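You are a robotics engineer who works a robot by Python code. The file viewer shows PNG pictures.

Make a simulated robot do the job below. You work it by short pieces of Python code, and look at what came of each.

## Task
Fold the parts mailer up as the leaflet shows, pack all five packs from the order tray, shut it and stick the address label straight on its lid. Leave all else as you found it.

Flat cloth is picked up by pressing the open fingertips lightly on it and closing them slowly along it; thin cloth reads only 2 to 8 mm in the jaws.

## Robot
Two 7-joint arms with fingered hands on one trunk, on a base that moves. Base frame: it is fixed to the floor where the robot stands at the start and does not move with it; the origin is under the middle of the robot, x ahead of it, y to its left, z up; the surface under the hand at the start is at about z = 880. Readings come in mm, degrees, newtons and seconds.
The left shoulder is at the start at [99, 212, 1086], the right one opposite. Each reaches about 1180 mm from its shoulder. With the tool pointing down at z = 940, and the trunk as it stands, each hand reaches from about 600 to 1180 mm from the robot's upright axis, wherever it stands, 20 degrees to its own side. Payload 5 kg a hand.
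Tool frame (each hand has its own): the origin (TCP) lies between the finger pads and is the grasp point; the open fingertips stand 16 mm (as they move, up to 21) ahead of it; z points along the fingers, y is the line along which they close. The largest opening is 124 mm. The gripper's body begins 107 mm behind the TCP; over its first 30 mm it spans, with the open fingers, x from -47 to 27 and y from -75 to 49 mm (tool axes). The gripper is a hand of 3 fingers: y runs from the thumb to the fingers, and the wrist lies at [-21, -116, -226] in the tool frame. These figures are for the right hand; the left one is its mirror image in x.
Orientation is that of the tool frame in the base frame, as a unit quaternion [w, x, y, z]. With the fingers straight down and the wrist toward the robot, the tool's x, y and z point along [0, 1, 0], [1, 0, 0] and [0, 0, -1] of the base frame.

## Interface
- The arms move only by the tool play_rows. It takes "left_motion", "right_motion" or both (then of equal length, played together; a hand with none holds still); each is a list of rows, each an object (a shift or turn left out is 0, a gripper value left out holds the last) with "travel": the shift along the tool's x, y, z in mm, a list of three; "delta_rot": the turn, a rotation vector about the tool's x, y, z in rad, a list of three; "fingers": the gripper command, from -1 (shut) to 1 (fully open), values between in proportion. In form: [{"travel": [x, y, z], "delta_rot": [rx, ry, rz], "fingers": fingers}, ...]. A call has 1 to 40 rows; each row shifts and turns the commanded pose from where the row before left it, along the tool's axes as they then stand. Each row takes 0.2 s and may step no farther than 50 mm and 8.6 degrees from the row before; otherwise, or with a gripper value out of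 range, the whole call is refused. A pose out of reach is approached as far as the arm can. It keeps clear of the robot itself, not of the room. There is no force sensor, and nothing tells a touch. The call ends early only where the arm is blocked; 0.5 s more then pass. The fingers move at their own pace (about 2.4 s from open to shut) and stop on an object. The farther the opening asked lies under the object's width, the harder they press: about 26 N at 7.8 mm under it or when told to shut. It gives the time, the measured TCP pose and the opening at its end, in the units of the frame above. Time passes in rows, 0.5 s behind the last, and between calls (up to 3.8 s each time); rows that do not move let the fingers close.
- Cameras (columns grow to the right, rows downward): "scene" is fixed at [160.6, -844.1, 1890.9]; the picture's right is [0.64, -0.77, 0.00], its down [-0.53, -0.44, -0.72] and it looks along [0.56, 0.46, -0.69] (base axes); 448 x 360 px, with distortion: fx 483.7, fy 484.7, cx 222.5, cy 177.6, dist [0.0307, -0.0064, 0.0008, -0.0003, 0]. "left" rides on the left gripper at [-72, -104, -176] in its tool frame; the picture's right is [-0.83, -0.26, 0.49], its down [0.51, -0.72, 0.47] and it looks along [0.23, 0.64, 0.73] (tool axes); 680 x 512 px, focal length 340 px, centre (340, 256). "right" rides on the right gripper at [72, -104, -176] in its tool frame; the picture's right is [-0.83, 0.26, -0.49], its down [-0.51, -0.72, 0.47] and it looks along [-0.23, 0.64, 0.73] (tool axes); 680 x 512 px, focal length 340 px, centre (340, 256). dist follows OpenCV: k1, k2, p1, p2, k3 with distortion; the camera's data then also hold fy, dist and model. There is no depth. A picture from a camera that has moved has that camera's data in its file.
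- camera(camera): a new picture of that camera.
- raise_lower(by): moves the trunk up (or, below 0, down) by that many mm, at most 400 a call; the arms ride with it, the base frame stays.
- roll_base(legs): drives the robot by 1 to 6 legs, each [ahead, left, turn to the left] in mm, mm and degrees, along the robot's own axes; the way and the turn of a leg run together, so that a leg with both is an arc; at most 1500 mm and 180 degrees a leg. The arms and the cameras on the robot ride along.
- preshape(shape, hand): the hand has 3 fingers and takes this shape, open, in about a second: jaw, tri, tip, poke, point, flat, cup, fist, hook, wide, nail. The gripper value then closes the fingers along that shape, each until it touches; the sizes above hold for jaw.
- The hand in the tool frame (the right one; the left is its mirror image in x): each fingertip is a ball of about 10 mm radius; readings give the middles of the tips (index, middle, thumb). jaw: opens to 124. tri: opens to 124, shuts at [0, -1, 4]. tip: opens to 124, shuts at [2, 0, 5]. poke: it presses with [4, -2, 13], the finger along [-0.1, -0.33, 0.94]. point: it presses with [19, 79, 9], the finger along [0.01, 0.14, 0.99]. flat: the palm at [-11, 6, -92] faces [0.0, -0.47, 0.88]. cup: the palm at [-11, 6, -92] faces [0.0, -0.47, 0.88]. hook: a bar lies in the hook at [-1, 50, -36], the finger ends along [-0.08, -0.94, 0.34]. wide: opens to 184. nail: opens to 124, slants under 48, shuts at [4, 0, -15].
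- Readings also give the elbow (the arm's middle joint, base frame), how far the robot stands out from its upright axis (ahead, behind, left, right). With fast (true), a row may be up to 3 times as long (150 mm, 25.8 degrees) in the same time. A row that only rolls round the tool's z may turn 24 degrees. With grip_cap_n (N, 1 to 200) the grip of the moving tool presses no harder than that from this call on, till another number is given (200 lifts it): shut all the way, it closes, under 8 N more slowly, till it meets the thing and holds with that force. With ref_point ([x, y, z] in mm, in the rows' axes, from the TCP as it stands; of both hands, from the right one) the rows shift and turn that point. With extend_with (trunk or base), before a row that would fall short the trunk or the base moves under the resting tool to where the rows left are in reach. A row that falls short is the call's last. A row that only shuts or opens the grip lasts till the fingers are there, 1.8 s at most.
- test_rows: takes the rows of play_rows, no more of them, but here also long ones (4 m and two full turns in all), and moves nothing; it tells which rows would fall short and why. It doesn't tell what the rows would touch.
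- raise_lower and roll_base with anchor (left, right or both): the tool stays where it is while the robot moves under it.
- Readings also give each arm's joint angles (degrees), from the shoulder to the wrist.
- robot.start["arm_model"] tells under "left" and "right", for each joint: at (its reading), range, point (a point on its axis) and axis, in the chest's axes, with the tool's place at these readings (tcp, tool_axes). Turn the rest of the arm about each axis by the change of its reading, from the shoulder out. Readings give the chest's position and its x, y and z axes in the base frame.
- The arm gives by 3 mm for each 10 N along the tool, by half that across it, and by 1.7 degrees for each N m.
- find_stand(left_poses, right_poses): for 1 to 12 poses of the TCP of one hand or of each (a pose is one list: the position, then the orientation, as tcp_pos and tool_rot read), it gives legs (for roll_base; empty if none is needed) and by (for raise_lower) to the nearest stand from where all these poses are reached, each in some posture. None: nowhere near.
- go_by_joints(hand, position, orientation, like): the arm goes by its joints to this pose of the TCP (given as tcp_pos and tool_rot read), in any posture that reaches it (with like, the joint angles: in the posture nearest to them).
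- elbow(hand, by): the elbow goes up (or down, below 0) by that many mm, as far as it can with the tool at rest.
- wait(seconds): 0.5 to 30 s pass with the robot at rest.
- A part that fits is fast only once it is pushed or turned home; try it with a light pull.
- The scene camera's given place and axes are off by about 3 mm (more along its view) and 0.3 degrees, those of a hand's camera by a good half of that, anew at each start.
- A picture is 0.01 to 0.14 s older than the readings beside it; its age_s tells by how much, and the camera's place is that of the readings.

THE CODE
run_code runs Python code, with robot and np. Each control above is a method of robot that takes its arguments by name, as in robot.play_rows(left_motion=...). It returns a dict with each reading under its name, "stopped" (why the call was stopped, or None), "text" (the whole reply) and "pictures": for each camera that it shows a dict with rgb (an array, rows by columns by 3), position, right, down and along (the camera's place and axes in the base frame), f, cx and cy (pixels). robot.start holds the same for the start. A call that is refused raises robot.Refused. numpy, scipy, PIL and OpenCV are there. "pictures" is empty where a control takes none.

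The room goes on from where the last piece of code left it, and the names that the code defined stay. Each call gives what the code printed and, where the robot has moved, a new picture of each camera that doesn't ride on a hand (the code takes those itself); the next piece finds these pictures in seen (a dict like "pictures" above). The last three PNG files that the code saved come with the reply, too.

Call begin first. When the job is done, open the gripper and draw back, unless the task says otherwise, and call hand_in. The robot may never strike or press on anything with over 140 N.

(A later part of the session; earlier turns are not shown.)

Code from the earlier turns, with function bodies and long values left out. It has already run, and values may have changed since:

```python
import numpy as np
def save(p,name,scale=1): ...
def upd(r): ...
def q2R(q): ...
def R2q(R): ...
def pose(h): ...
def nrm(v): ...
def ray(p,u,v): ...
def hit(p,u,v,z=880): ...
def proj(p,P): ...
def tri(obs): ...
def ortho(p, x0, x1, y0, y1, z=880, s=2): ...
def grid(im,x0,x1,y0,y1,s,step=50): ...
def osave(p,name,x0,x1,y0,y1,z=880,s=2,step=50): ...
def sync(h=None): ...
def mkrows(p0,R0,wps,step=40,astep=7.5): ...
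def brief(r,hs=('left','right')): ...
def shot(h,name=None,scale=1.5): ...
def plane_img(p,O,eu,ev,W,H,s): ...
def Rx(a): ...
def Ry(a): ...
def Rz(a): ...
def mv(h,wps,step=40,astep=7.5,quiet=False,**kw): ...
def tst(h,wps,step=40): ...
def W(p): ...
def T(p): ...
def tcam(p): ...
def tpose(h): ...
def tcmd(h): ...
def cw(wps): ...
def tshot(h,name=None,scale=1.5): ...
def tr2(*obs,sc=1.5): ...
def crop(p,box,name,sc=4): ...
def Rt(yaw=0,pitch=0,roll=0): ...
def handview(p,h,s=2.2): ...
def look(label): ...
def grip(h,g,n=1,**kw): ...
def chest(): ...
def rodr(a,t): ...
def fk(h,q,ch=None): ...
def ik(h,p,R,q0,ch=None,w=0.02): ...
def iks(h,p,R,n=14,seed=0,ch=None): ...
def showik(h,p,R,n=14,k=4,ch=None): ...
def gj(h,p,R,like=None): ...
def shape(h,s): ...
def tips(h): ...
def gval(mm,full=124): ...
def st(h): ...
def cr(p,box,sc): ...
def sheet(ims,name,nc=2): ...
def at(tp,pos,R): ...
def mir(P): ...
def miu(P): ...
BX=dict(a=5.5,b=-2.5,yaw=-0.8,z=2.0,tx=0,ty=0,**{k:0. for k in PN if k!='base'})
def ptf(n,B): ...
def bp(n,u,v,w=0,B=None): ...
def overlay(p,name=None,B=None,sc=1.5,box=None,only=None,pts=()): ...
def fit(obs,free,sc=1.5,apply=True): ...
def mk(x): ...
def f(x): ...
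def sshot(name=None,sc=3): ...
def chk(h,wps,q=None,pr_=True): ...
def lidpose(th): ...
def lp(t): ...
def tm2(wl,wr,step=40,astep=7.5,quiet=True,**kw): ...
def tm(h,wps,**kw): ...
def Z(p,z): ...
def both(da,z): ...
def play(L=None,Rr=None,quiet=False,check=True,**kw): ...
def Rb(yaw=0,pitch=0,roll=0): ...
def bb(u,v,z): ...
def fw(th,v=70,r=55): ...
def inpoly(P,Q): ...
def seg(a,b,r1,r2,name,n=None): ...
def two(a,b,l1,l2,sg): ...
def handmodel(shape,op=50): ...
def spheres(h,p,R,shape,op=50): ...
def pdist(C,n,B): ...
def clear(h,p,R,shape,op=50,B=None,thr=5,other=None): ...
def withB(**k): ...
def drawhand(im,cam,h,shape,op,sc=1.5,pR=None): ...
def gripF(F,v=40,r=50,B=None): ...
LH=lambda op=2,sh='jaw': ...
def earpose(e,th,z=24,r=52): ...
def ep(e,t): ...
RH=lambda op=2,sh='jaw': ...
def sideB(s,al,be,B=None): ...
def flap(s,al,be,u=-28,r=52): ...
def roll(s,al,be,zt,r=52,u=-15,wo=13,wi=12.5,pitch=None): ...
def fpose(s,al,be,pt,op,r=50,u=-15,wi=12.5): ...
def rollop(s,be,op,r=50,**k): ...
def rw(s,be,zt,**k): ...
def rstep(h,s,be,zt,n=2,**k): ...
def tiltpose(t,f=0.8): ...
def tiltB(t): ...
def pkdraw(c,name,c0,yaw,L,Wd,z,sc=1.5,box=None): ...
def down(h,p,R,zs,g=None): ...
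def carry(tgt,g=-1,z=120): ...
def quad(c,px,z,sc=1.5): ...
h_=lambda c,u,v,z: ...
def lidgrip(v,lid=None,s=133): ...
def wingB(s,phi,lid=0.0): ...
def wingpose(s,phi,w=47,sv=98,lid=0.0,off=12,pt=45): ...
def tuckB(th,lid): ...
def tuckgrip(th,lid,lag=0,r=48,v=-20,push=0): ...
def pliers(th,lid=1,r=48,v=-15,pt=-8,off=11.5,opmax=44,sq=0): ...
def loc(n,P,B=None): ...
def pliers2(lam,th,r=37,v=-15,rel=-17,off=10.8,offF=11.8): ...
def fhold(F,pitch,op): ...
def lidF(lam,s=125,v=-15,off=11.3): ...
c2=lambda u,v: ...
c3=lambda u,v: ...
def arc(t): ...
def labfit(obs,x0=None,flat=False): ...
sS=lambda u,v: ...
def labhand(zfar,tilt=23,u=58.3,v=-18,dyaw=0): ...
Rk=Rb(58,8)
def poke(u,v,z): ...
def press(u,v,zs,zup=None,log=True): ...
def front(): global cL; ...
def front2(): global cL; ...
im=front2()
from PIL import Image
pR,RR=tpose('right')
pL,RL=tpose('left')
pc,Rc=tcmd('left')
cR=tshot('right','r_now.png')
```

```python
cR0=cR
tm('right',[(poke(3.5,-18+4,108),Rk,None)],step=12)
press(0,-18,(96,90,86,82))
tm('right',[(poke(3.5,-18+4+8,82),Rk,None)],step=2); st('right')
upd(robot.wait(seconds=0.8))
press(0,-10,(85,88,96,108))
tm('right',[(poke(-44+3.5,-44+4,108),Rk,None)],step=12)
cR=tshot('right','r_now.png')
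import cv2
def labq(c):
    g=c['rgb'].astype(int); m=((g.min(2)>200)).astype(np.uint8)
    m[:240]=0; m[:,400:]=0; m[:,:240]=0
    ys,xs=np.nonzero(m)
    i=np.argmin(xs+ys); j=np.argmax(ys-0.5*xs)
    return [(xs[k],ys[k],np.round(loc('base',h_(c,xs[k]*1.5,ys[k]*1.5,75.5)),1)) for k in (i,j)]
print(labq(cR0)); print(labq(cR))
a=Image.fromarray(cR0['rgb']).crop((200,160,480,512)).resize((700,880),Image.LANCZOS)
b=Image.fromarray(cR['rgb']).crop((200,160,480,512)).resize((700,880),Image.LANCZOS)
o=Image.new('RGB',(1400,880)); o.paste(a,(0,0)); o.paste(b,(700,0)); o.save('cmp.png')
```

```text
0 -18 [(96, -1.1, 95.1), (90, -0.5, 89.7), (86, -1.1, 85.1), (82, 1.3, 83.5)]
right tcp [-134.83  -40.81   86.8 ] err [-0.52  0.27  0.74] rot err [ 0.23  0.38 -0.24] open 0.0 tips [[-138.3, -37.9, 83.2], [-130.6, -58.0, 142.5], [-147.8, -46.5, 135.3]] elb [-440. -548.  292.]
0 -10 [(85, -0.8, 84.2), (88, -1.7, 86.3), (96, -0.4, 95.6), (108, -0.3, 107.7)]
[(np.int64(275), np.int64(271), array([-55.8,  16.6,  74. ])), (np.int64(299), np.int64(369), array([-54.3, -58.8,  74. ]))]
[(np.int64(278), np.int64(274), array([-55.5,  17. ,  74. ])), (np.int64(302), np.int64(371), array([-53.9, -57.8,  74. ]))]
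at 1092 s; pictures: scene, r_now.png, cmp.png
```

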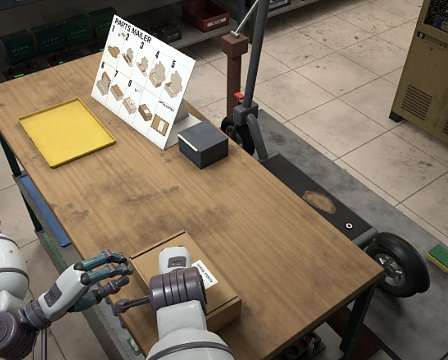

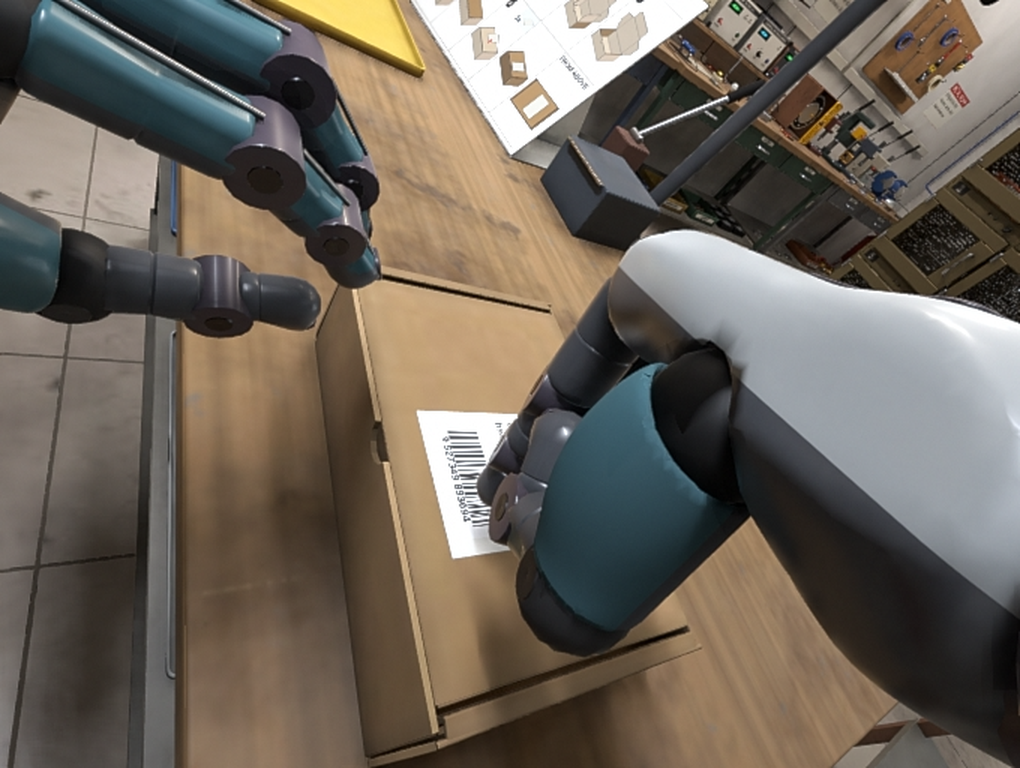

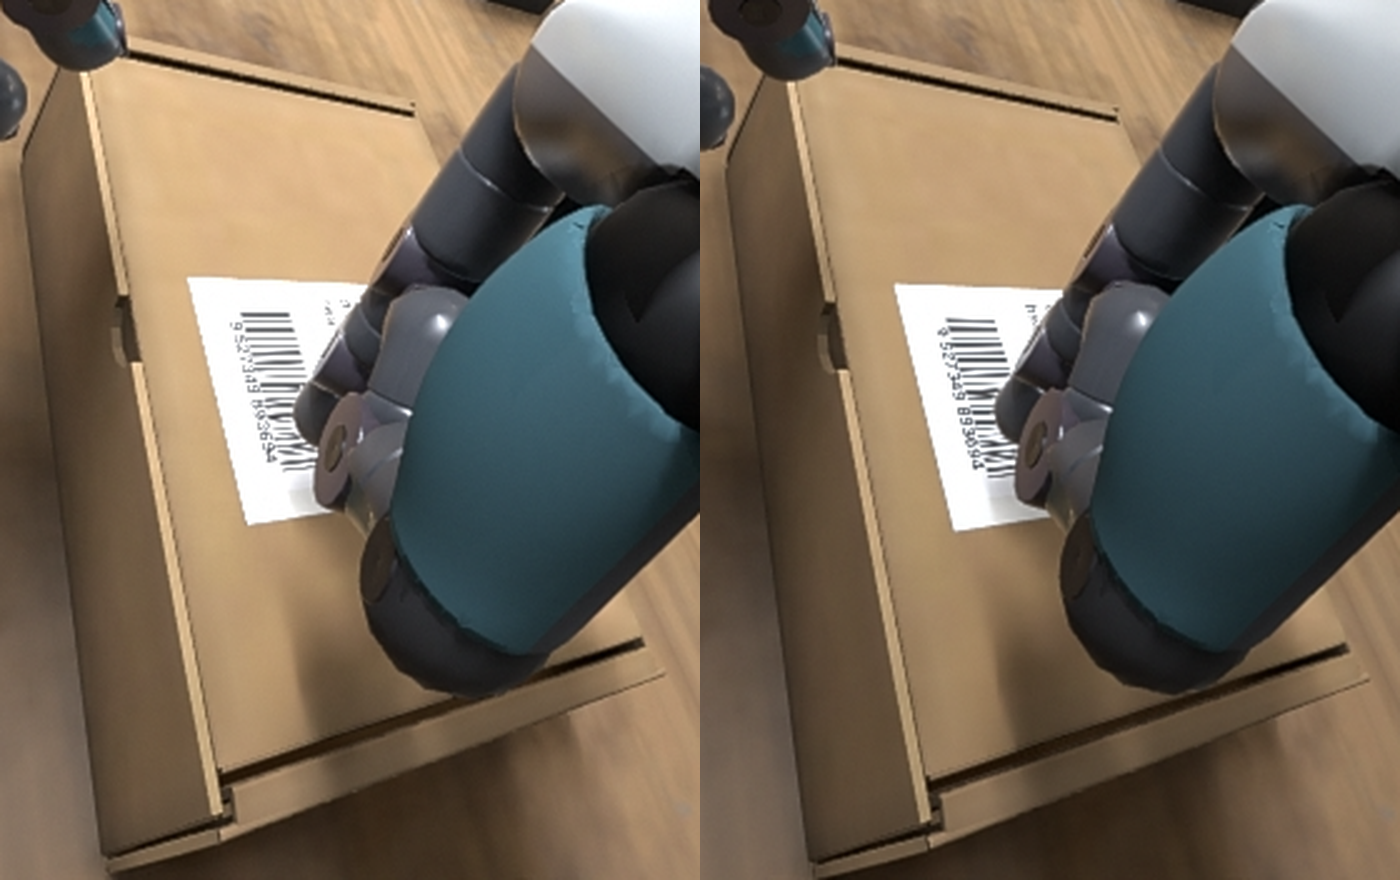

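```python
cL=tshot('left'); 
Image.fromarray(cL['rgb']).crop((280,270,680,512)).resize((1400,847),Image.LANCZOS).save('front_end.png')
pc,Rc=tcmd('right')
tm('right',[(pc+np.array([0,0,60]),Rc,None),(pc+np.array([-10,-70,150]),Rc,None)],step=15); st('right')
pc,Rc=tcmd('left')
tm('left',[(pc+np.array([0,60,50]),Rc,None),(np.array([-220,200,260.]),Rt(0,45),None)],step=15); st('left')
sshot('s_now.png')
```

```text
right tcp [-188.85 -143.49  260.2 ] err [ 1.08 -0.62 -1.86] rot err [ 0.12  0.39 -0.14] open 0.0 tips [[-190.5, -139.3, 256.1], [-184.6, -160.6, 316.0], [-201.5, -148.0, 309.4]] elb [-516. -621.  370.]
Traceback (most recent call last):
  File "code198", line 6, in <module>
    tm('left',[(pc+np.array([0,60,50]),Rc,None),(np.array([-220,200,260.]),Rt(0,45),None)],step=15); st('left')
    ~~^^^^^^^^^^^^^^^^^^^^^^^^^^^^^^^^^^^^^^^^^^^^^^^^^^^^^^^^^^^^^^^^^^^^^^^^^^^^^^^^^^^^^^^^^^^^^
  File "code43", line 18, in tm
    r=mv(h,cw(wps),**kw)
  File "code5", line 24, in mv
    r=play(rows if h=='left' else None,rows if h=='right' else None,quiet,**kw)
  File "code50", line 10, in play
    if 'would fall short' in t: raise RuntimeError(t[:500])
                                ^^^^^^^^^^^^^^^^^^^^^^^^^^^
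RuntimeError: left hand would fall short: row 8, 9, 10, 11, 12, 13, 14, 15, 16 (row 8: joint 4 at its end (1 is at the shoulder); short by 16.0 mm and 3.0 degrees; the last pose is in reach with the trunk moved by 100.0 mm; with extend_with the robot looks for a place from which the rows are in reach)
left fingertips at the last pose, as now bent (base frame): [[592.0, -136.0, 1150.0], [597.0, -113.0, 1150.0], [568.0, -122.0, 1126.0]]
at 1095 s; pictures: scene, front_end.png
```

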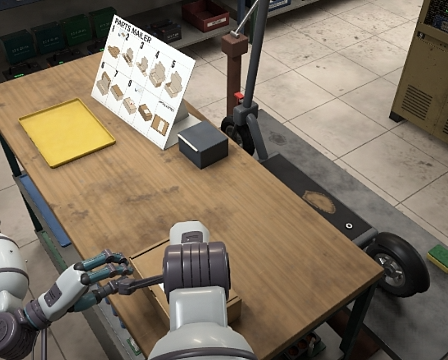

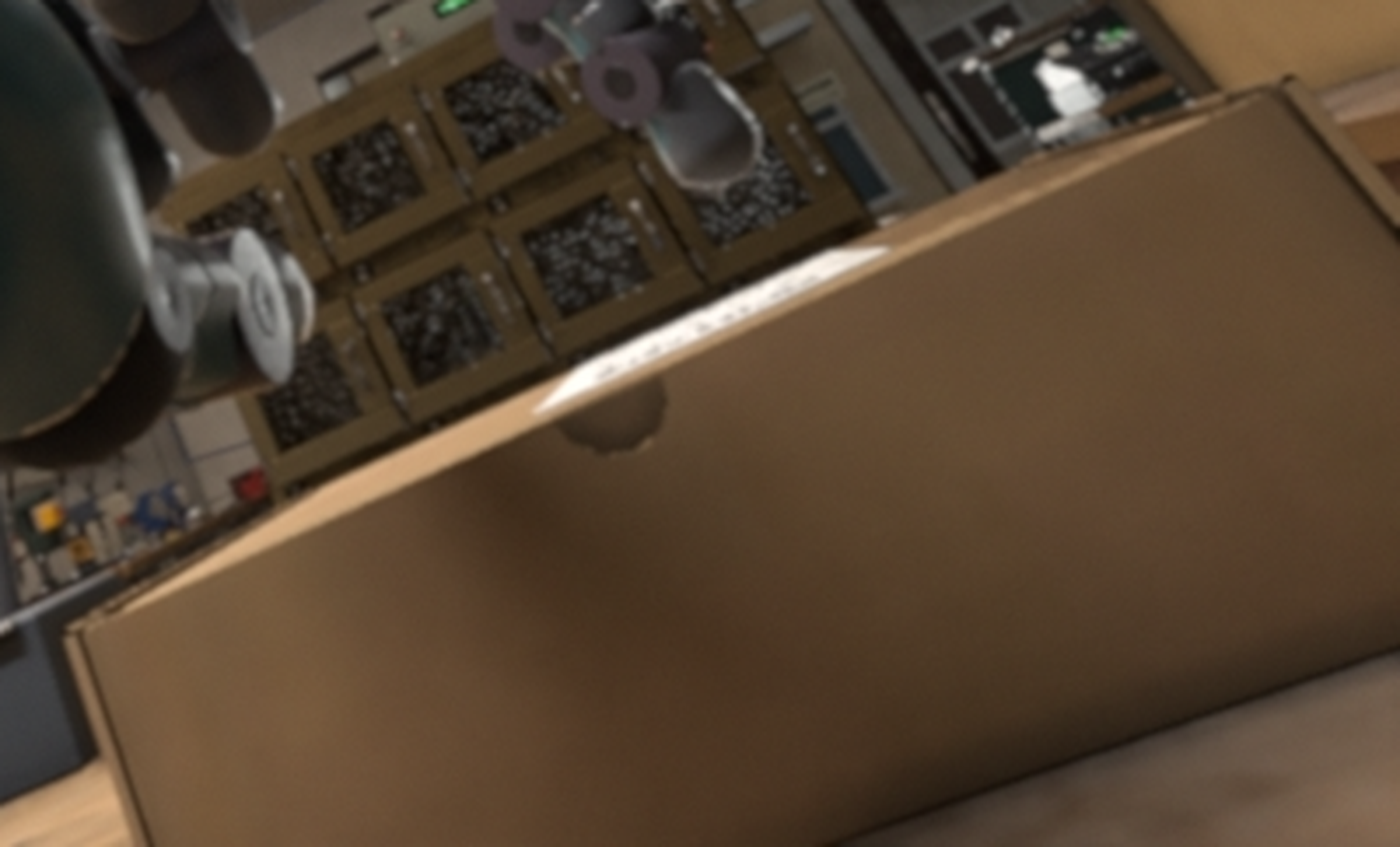

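```python
st('left')
pc,Rc=tcmd('left')
try:
    tm('left',[(pc+np.array([10,60,60]),Rc,None),(np.array([-110,220,280.]),Rt(0,50),None)],step=15)
except RuntimeError as e: print(e)
st('left')
sshot('s_now.png')
```

```text
left tcp [-253.73   20.99  131.2 ] err [2.93 0.66 1.66] rot err [-0.25 -0.05  0.09] open 16.5 tips [[-244.8, 11.9, 146.6], [-242.8, 36.2, 144.9], [-256.8, 21.5, 112.2]] elb [-474.  494.  148.]
left tcp [-108.89  220.67  282.7 ] err [1.11 0.67 2.7 ] rot err [-0.4  -0.    0.12] open 16.5 tips [[-94.3, 212.1, 293.4], [-94.4, 236.5, 291.5], [-119.0, 221.0, 266.3]] elb [-582.  625.  335.]
at 1099 s; pictures: scene, s_now.png
```

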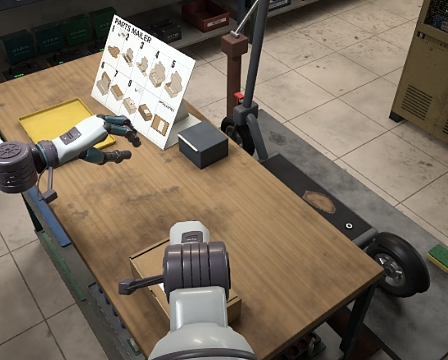

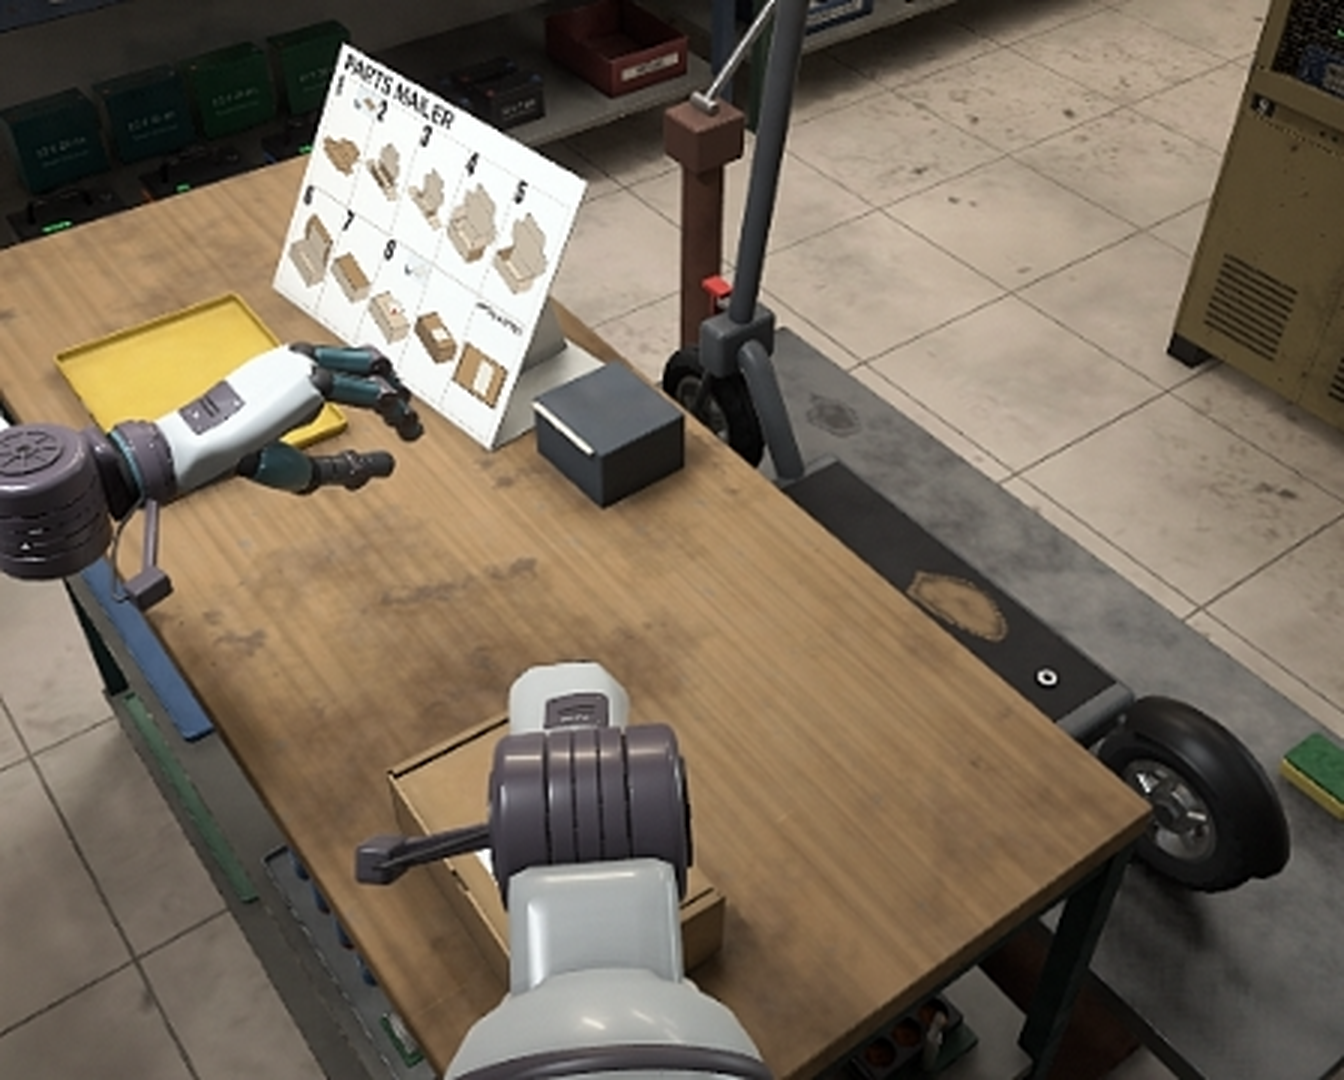

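```python
shape('right','jaw')
grip('left',1.0,2); grip('right',1.0,2)
pc,Rc=tcmd('right')
try:
    tm('right',[(np.array([-150,-220,290.]),Rc,None)],step=15)
except RuntimeError as e: print(e)
upd(robot.wait(seconds=20))
st('right'); st('left')
cR=tshot('right','r_now.png'); cL=tshot('left','l_now.png'); sshot('s_now.png')
```

```text
right tcp [-148.53 -218.02  288.2 ] err [ 1.47  1.98 -1.8 ] rot err [ 0.12  0.39 -0.14] open 117.9 tips [[-114.1, -156.0, 294.2], [-95.0, -167.7, 293.2], [-189.0, -275.0, 276.0]] elb [-533. -629.  368.]
left tcp [-108.05  219.74  281.6 ] err [ 1.95 -0.26  1.6 ] rot err [-0.29 -0.03  0.09] open 118.3 tips [[-60.4, 211.2, 332.5], [-58.4, 236.0, 333.2], [-152.5, 219.4, 224.7]] elb [-578.  625.  336.]
at 1131 s; pictures: scene, r_now.png, l_now.png, s_now.png
```

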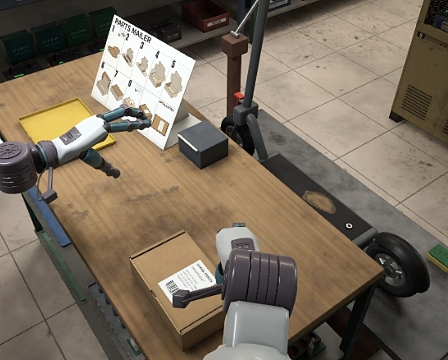

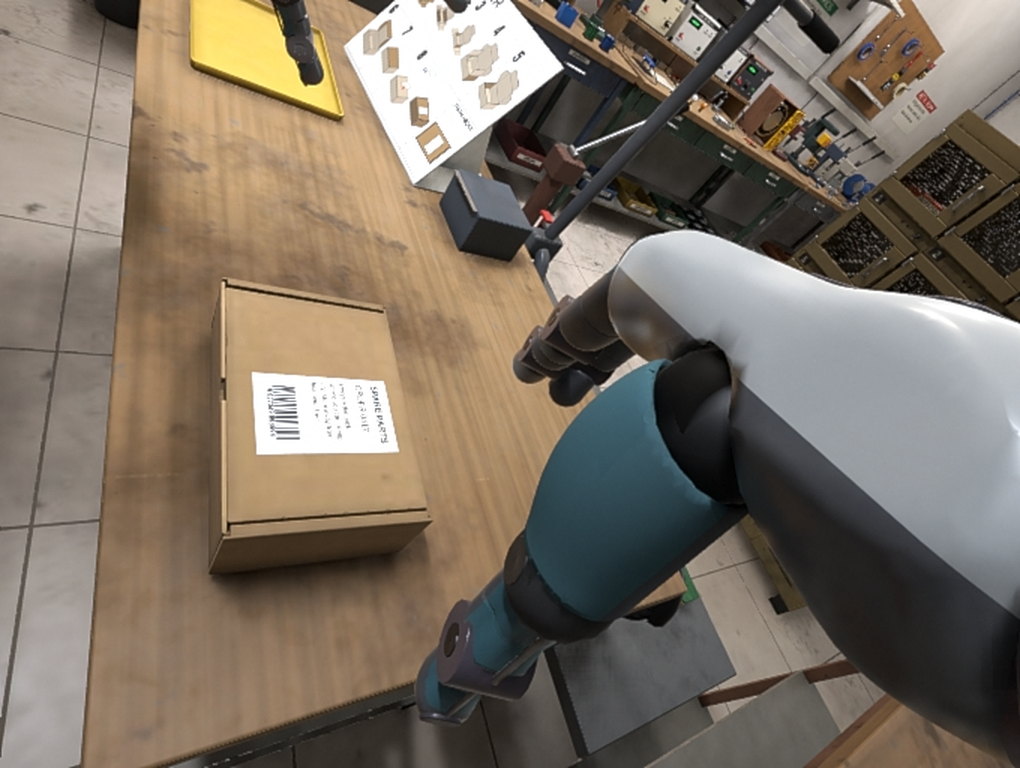

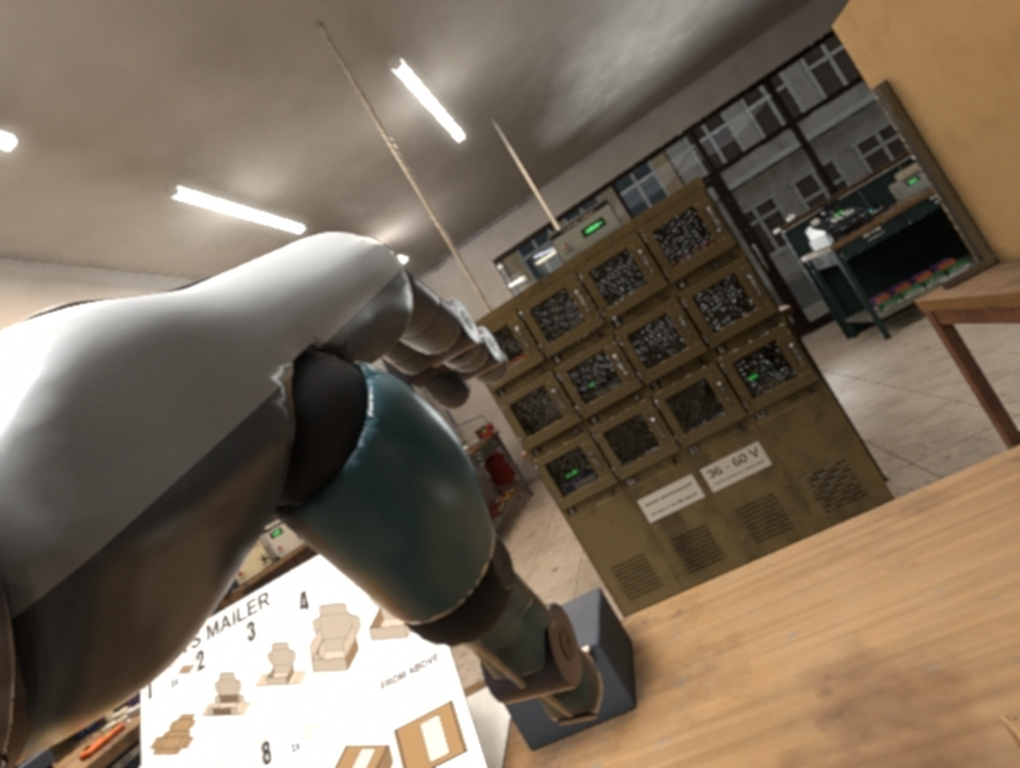

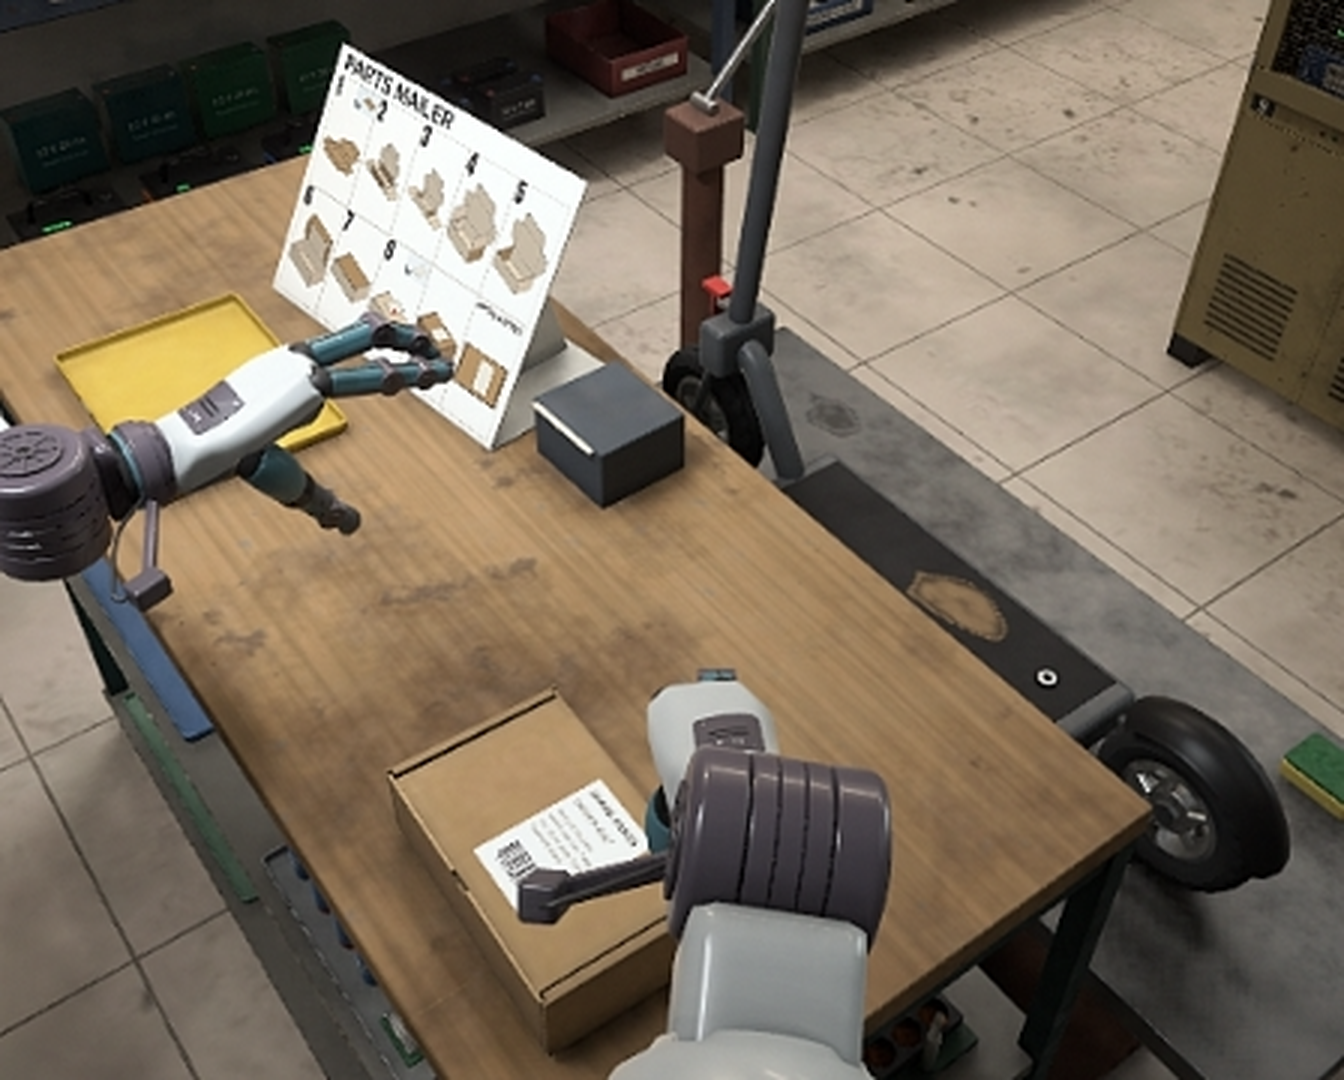

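```python
us=np.arange(100,-100,-0.25); vs=np.arange(150,-150,-0.25)
U,V=np.meshgrid(us,vs,indexing='ij')
o=bb(0,0,75.3); eu=bb(1,0,75.3)-o; ev=bb(0,1,75.3)-o
P=o+U[...,None]*eu+V[...,None]*ev
uv=np.asarray(proj(cR,P.reshape(-1,3))).reshape(U.shape+(-1,))[...,:2].astype(np.float32)
top=cv2.remap(cR['rgb'],uv[...,0],uv[...,1],cv2.INTER_CUBIC)
Image.fromarray(top).save('top.png')
m=(top.min(2)>205).astype(np.uint8); m=cv2.morphologyEx(m,cv2.MORPH_CLOSE,np.ones((25,25),np.uint8))
c=max(cv2.findContours(m,cv2.RETR_EXTERNAL,cv2.CHAIN_APPROX_NONE)[0],key=cv2.contourArea)
(x,y),(w,h),an=cv2.minAreaRect(c); print('centre u,v',100-y/4,150-x/4,'size',w/4,h/4,'angle',an)
s0=robot.start['pictures']['scene']['rgb']; s1=sshot()['rgb']
Image.fromarray(np.hstack([s0,s1])).resize((1792,720),Image.LANCZOS).save('cmp.png')
```

```text
centre u,v 0.7860031127929688 -19.639785766601562 size 114.87439727783203 76.98127746582031 angle 88.90878295898438
at 1133 s; pictures: top.png, cmp.png
```

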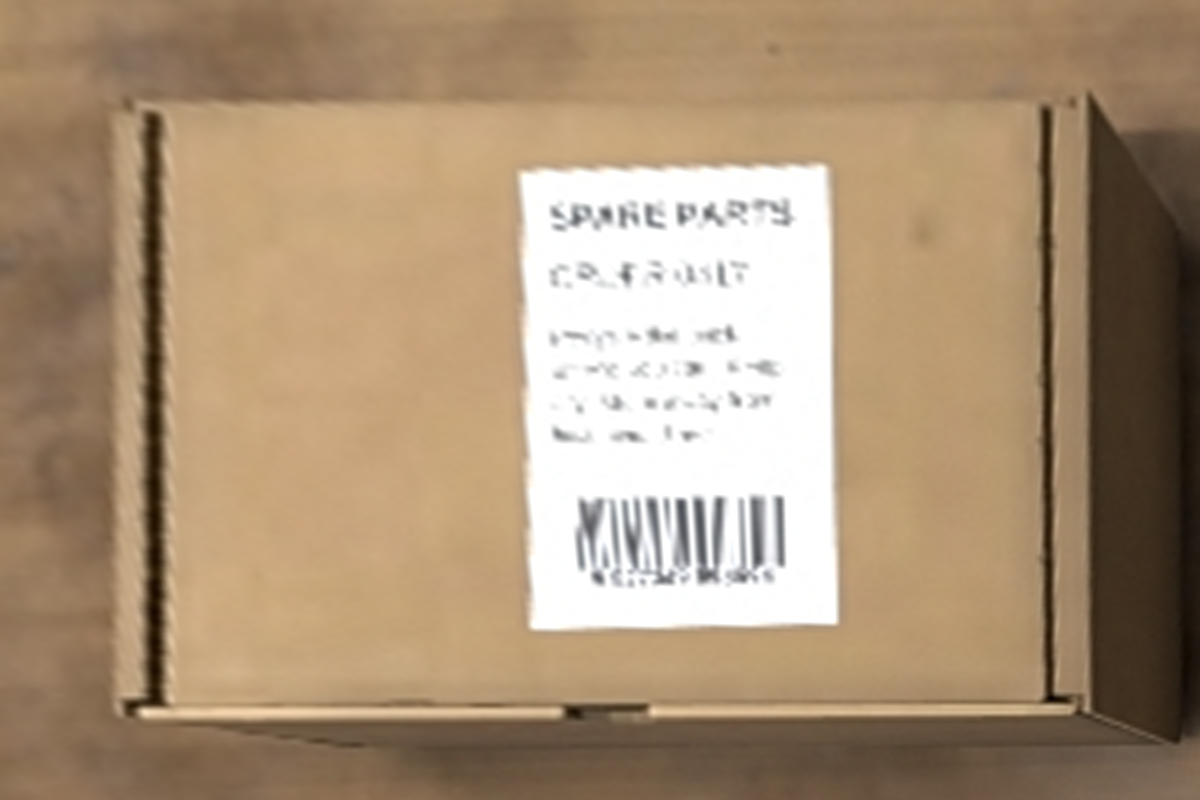

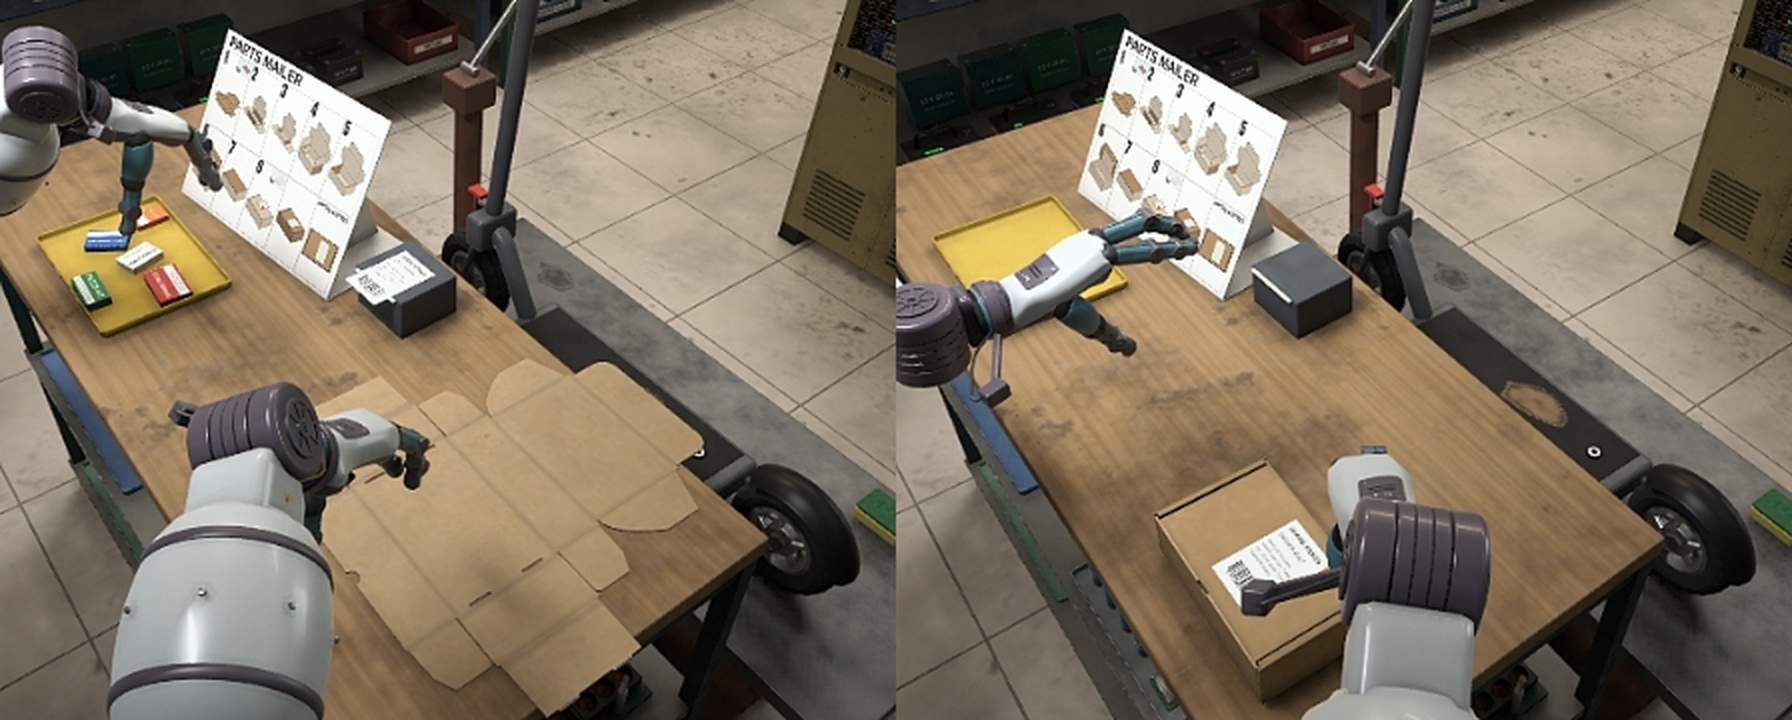

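Request:
hand_in()

```text
Handed in.
```

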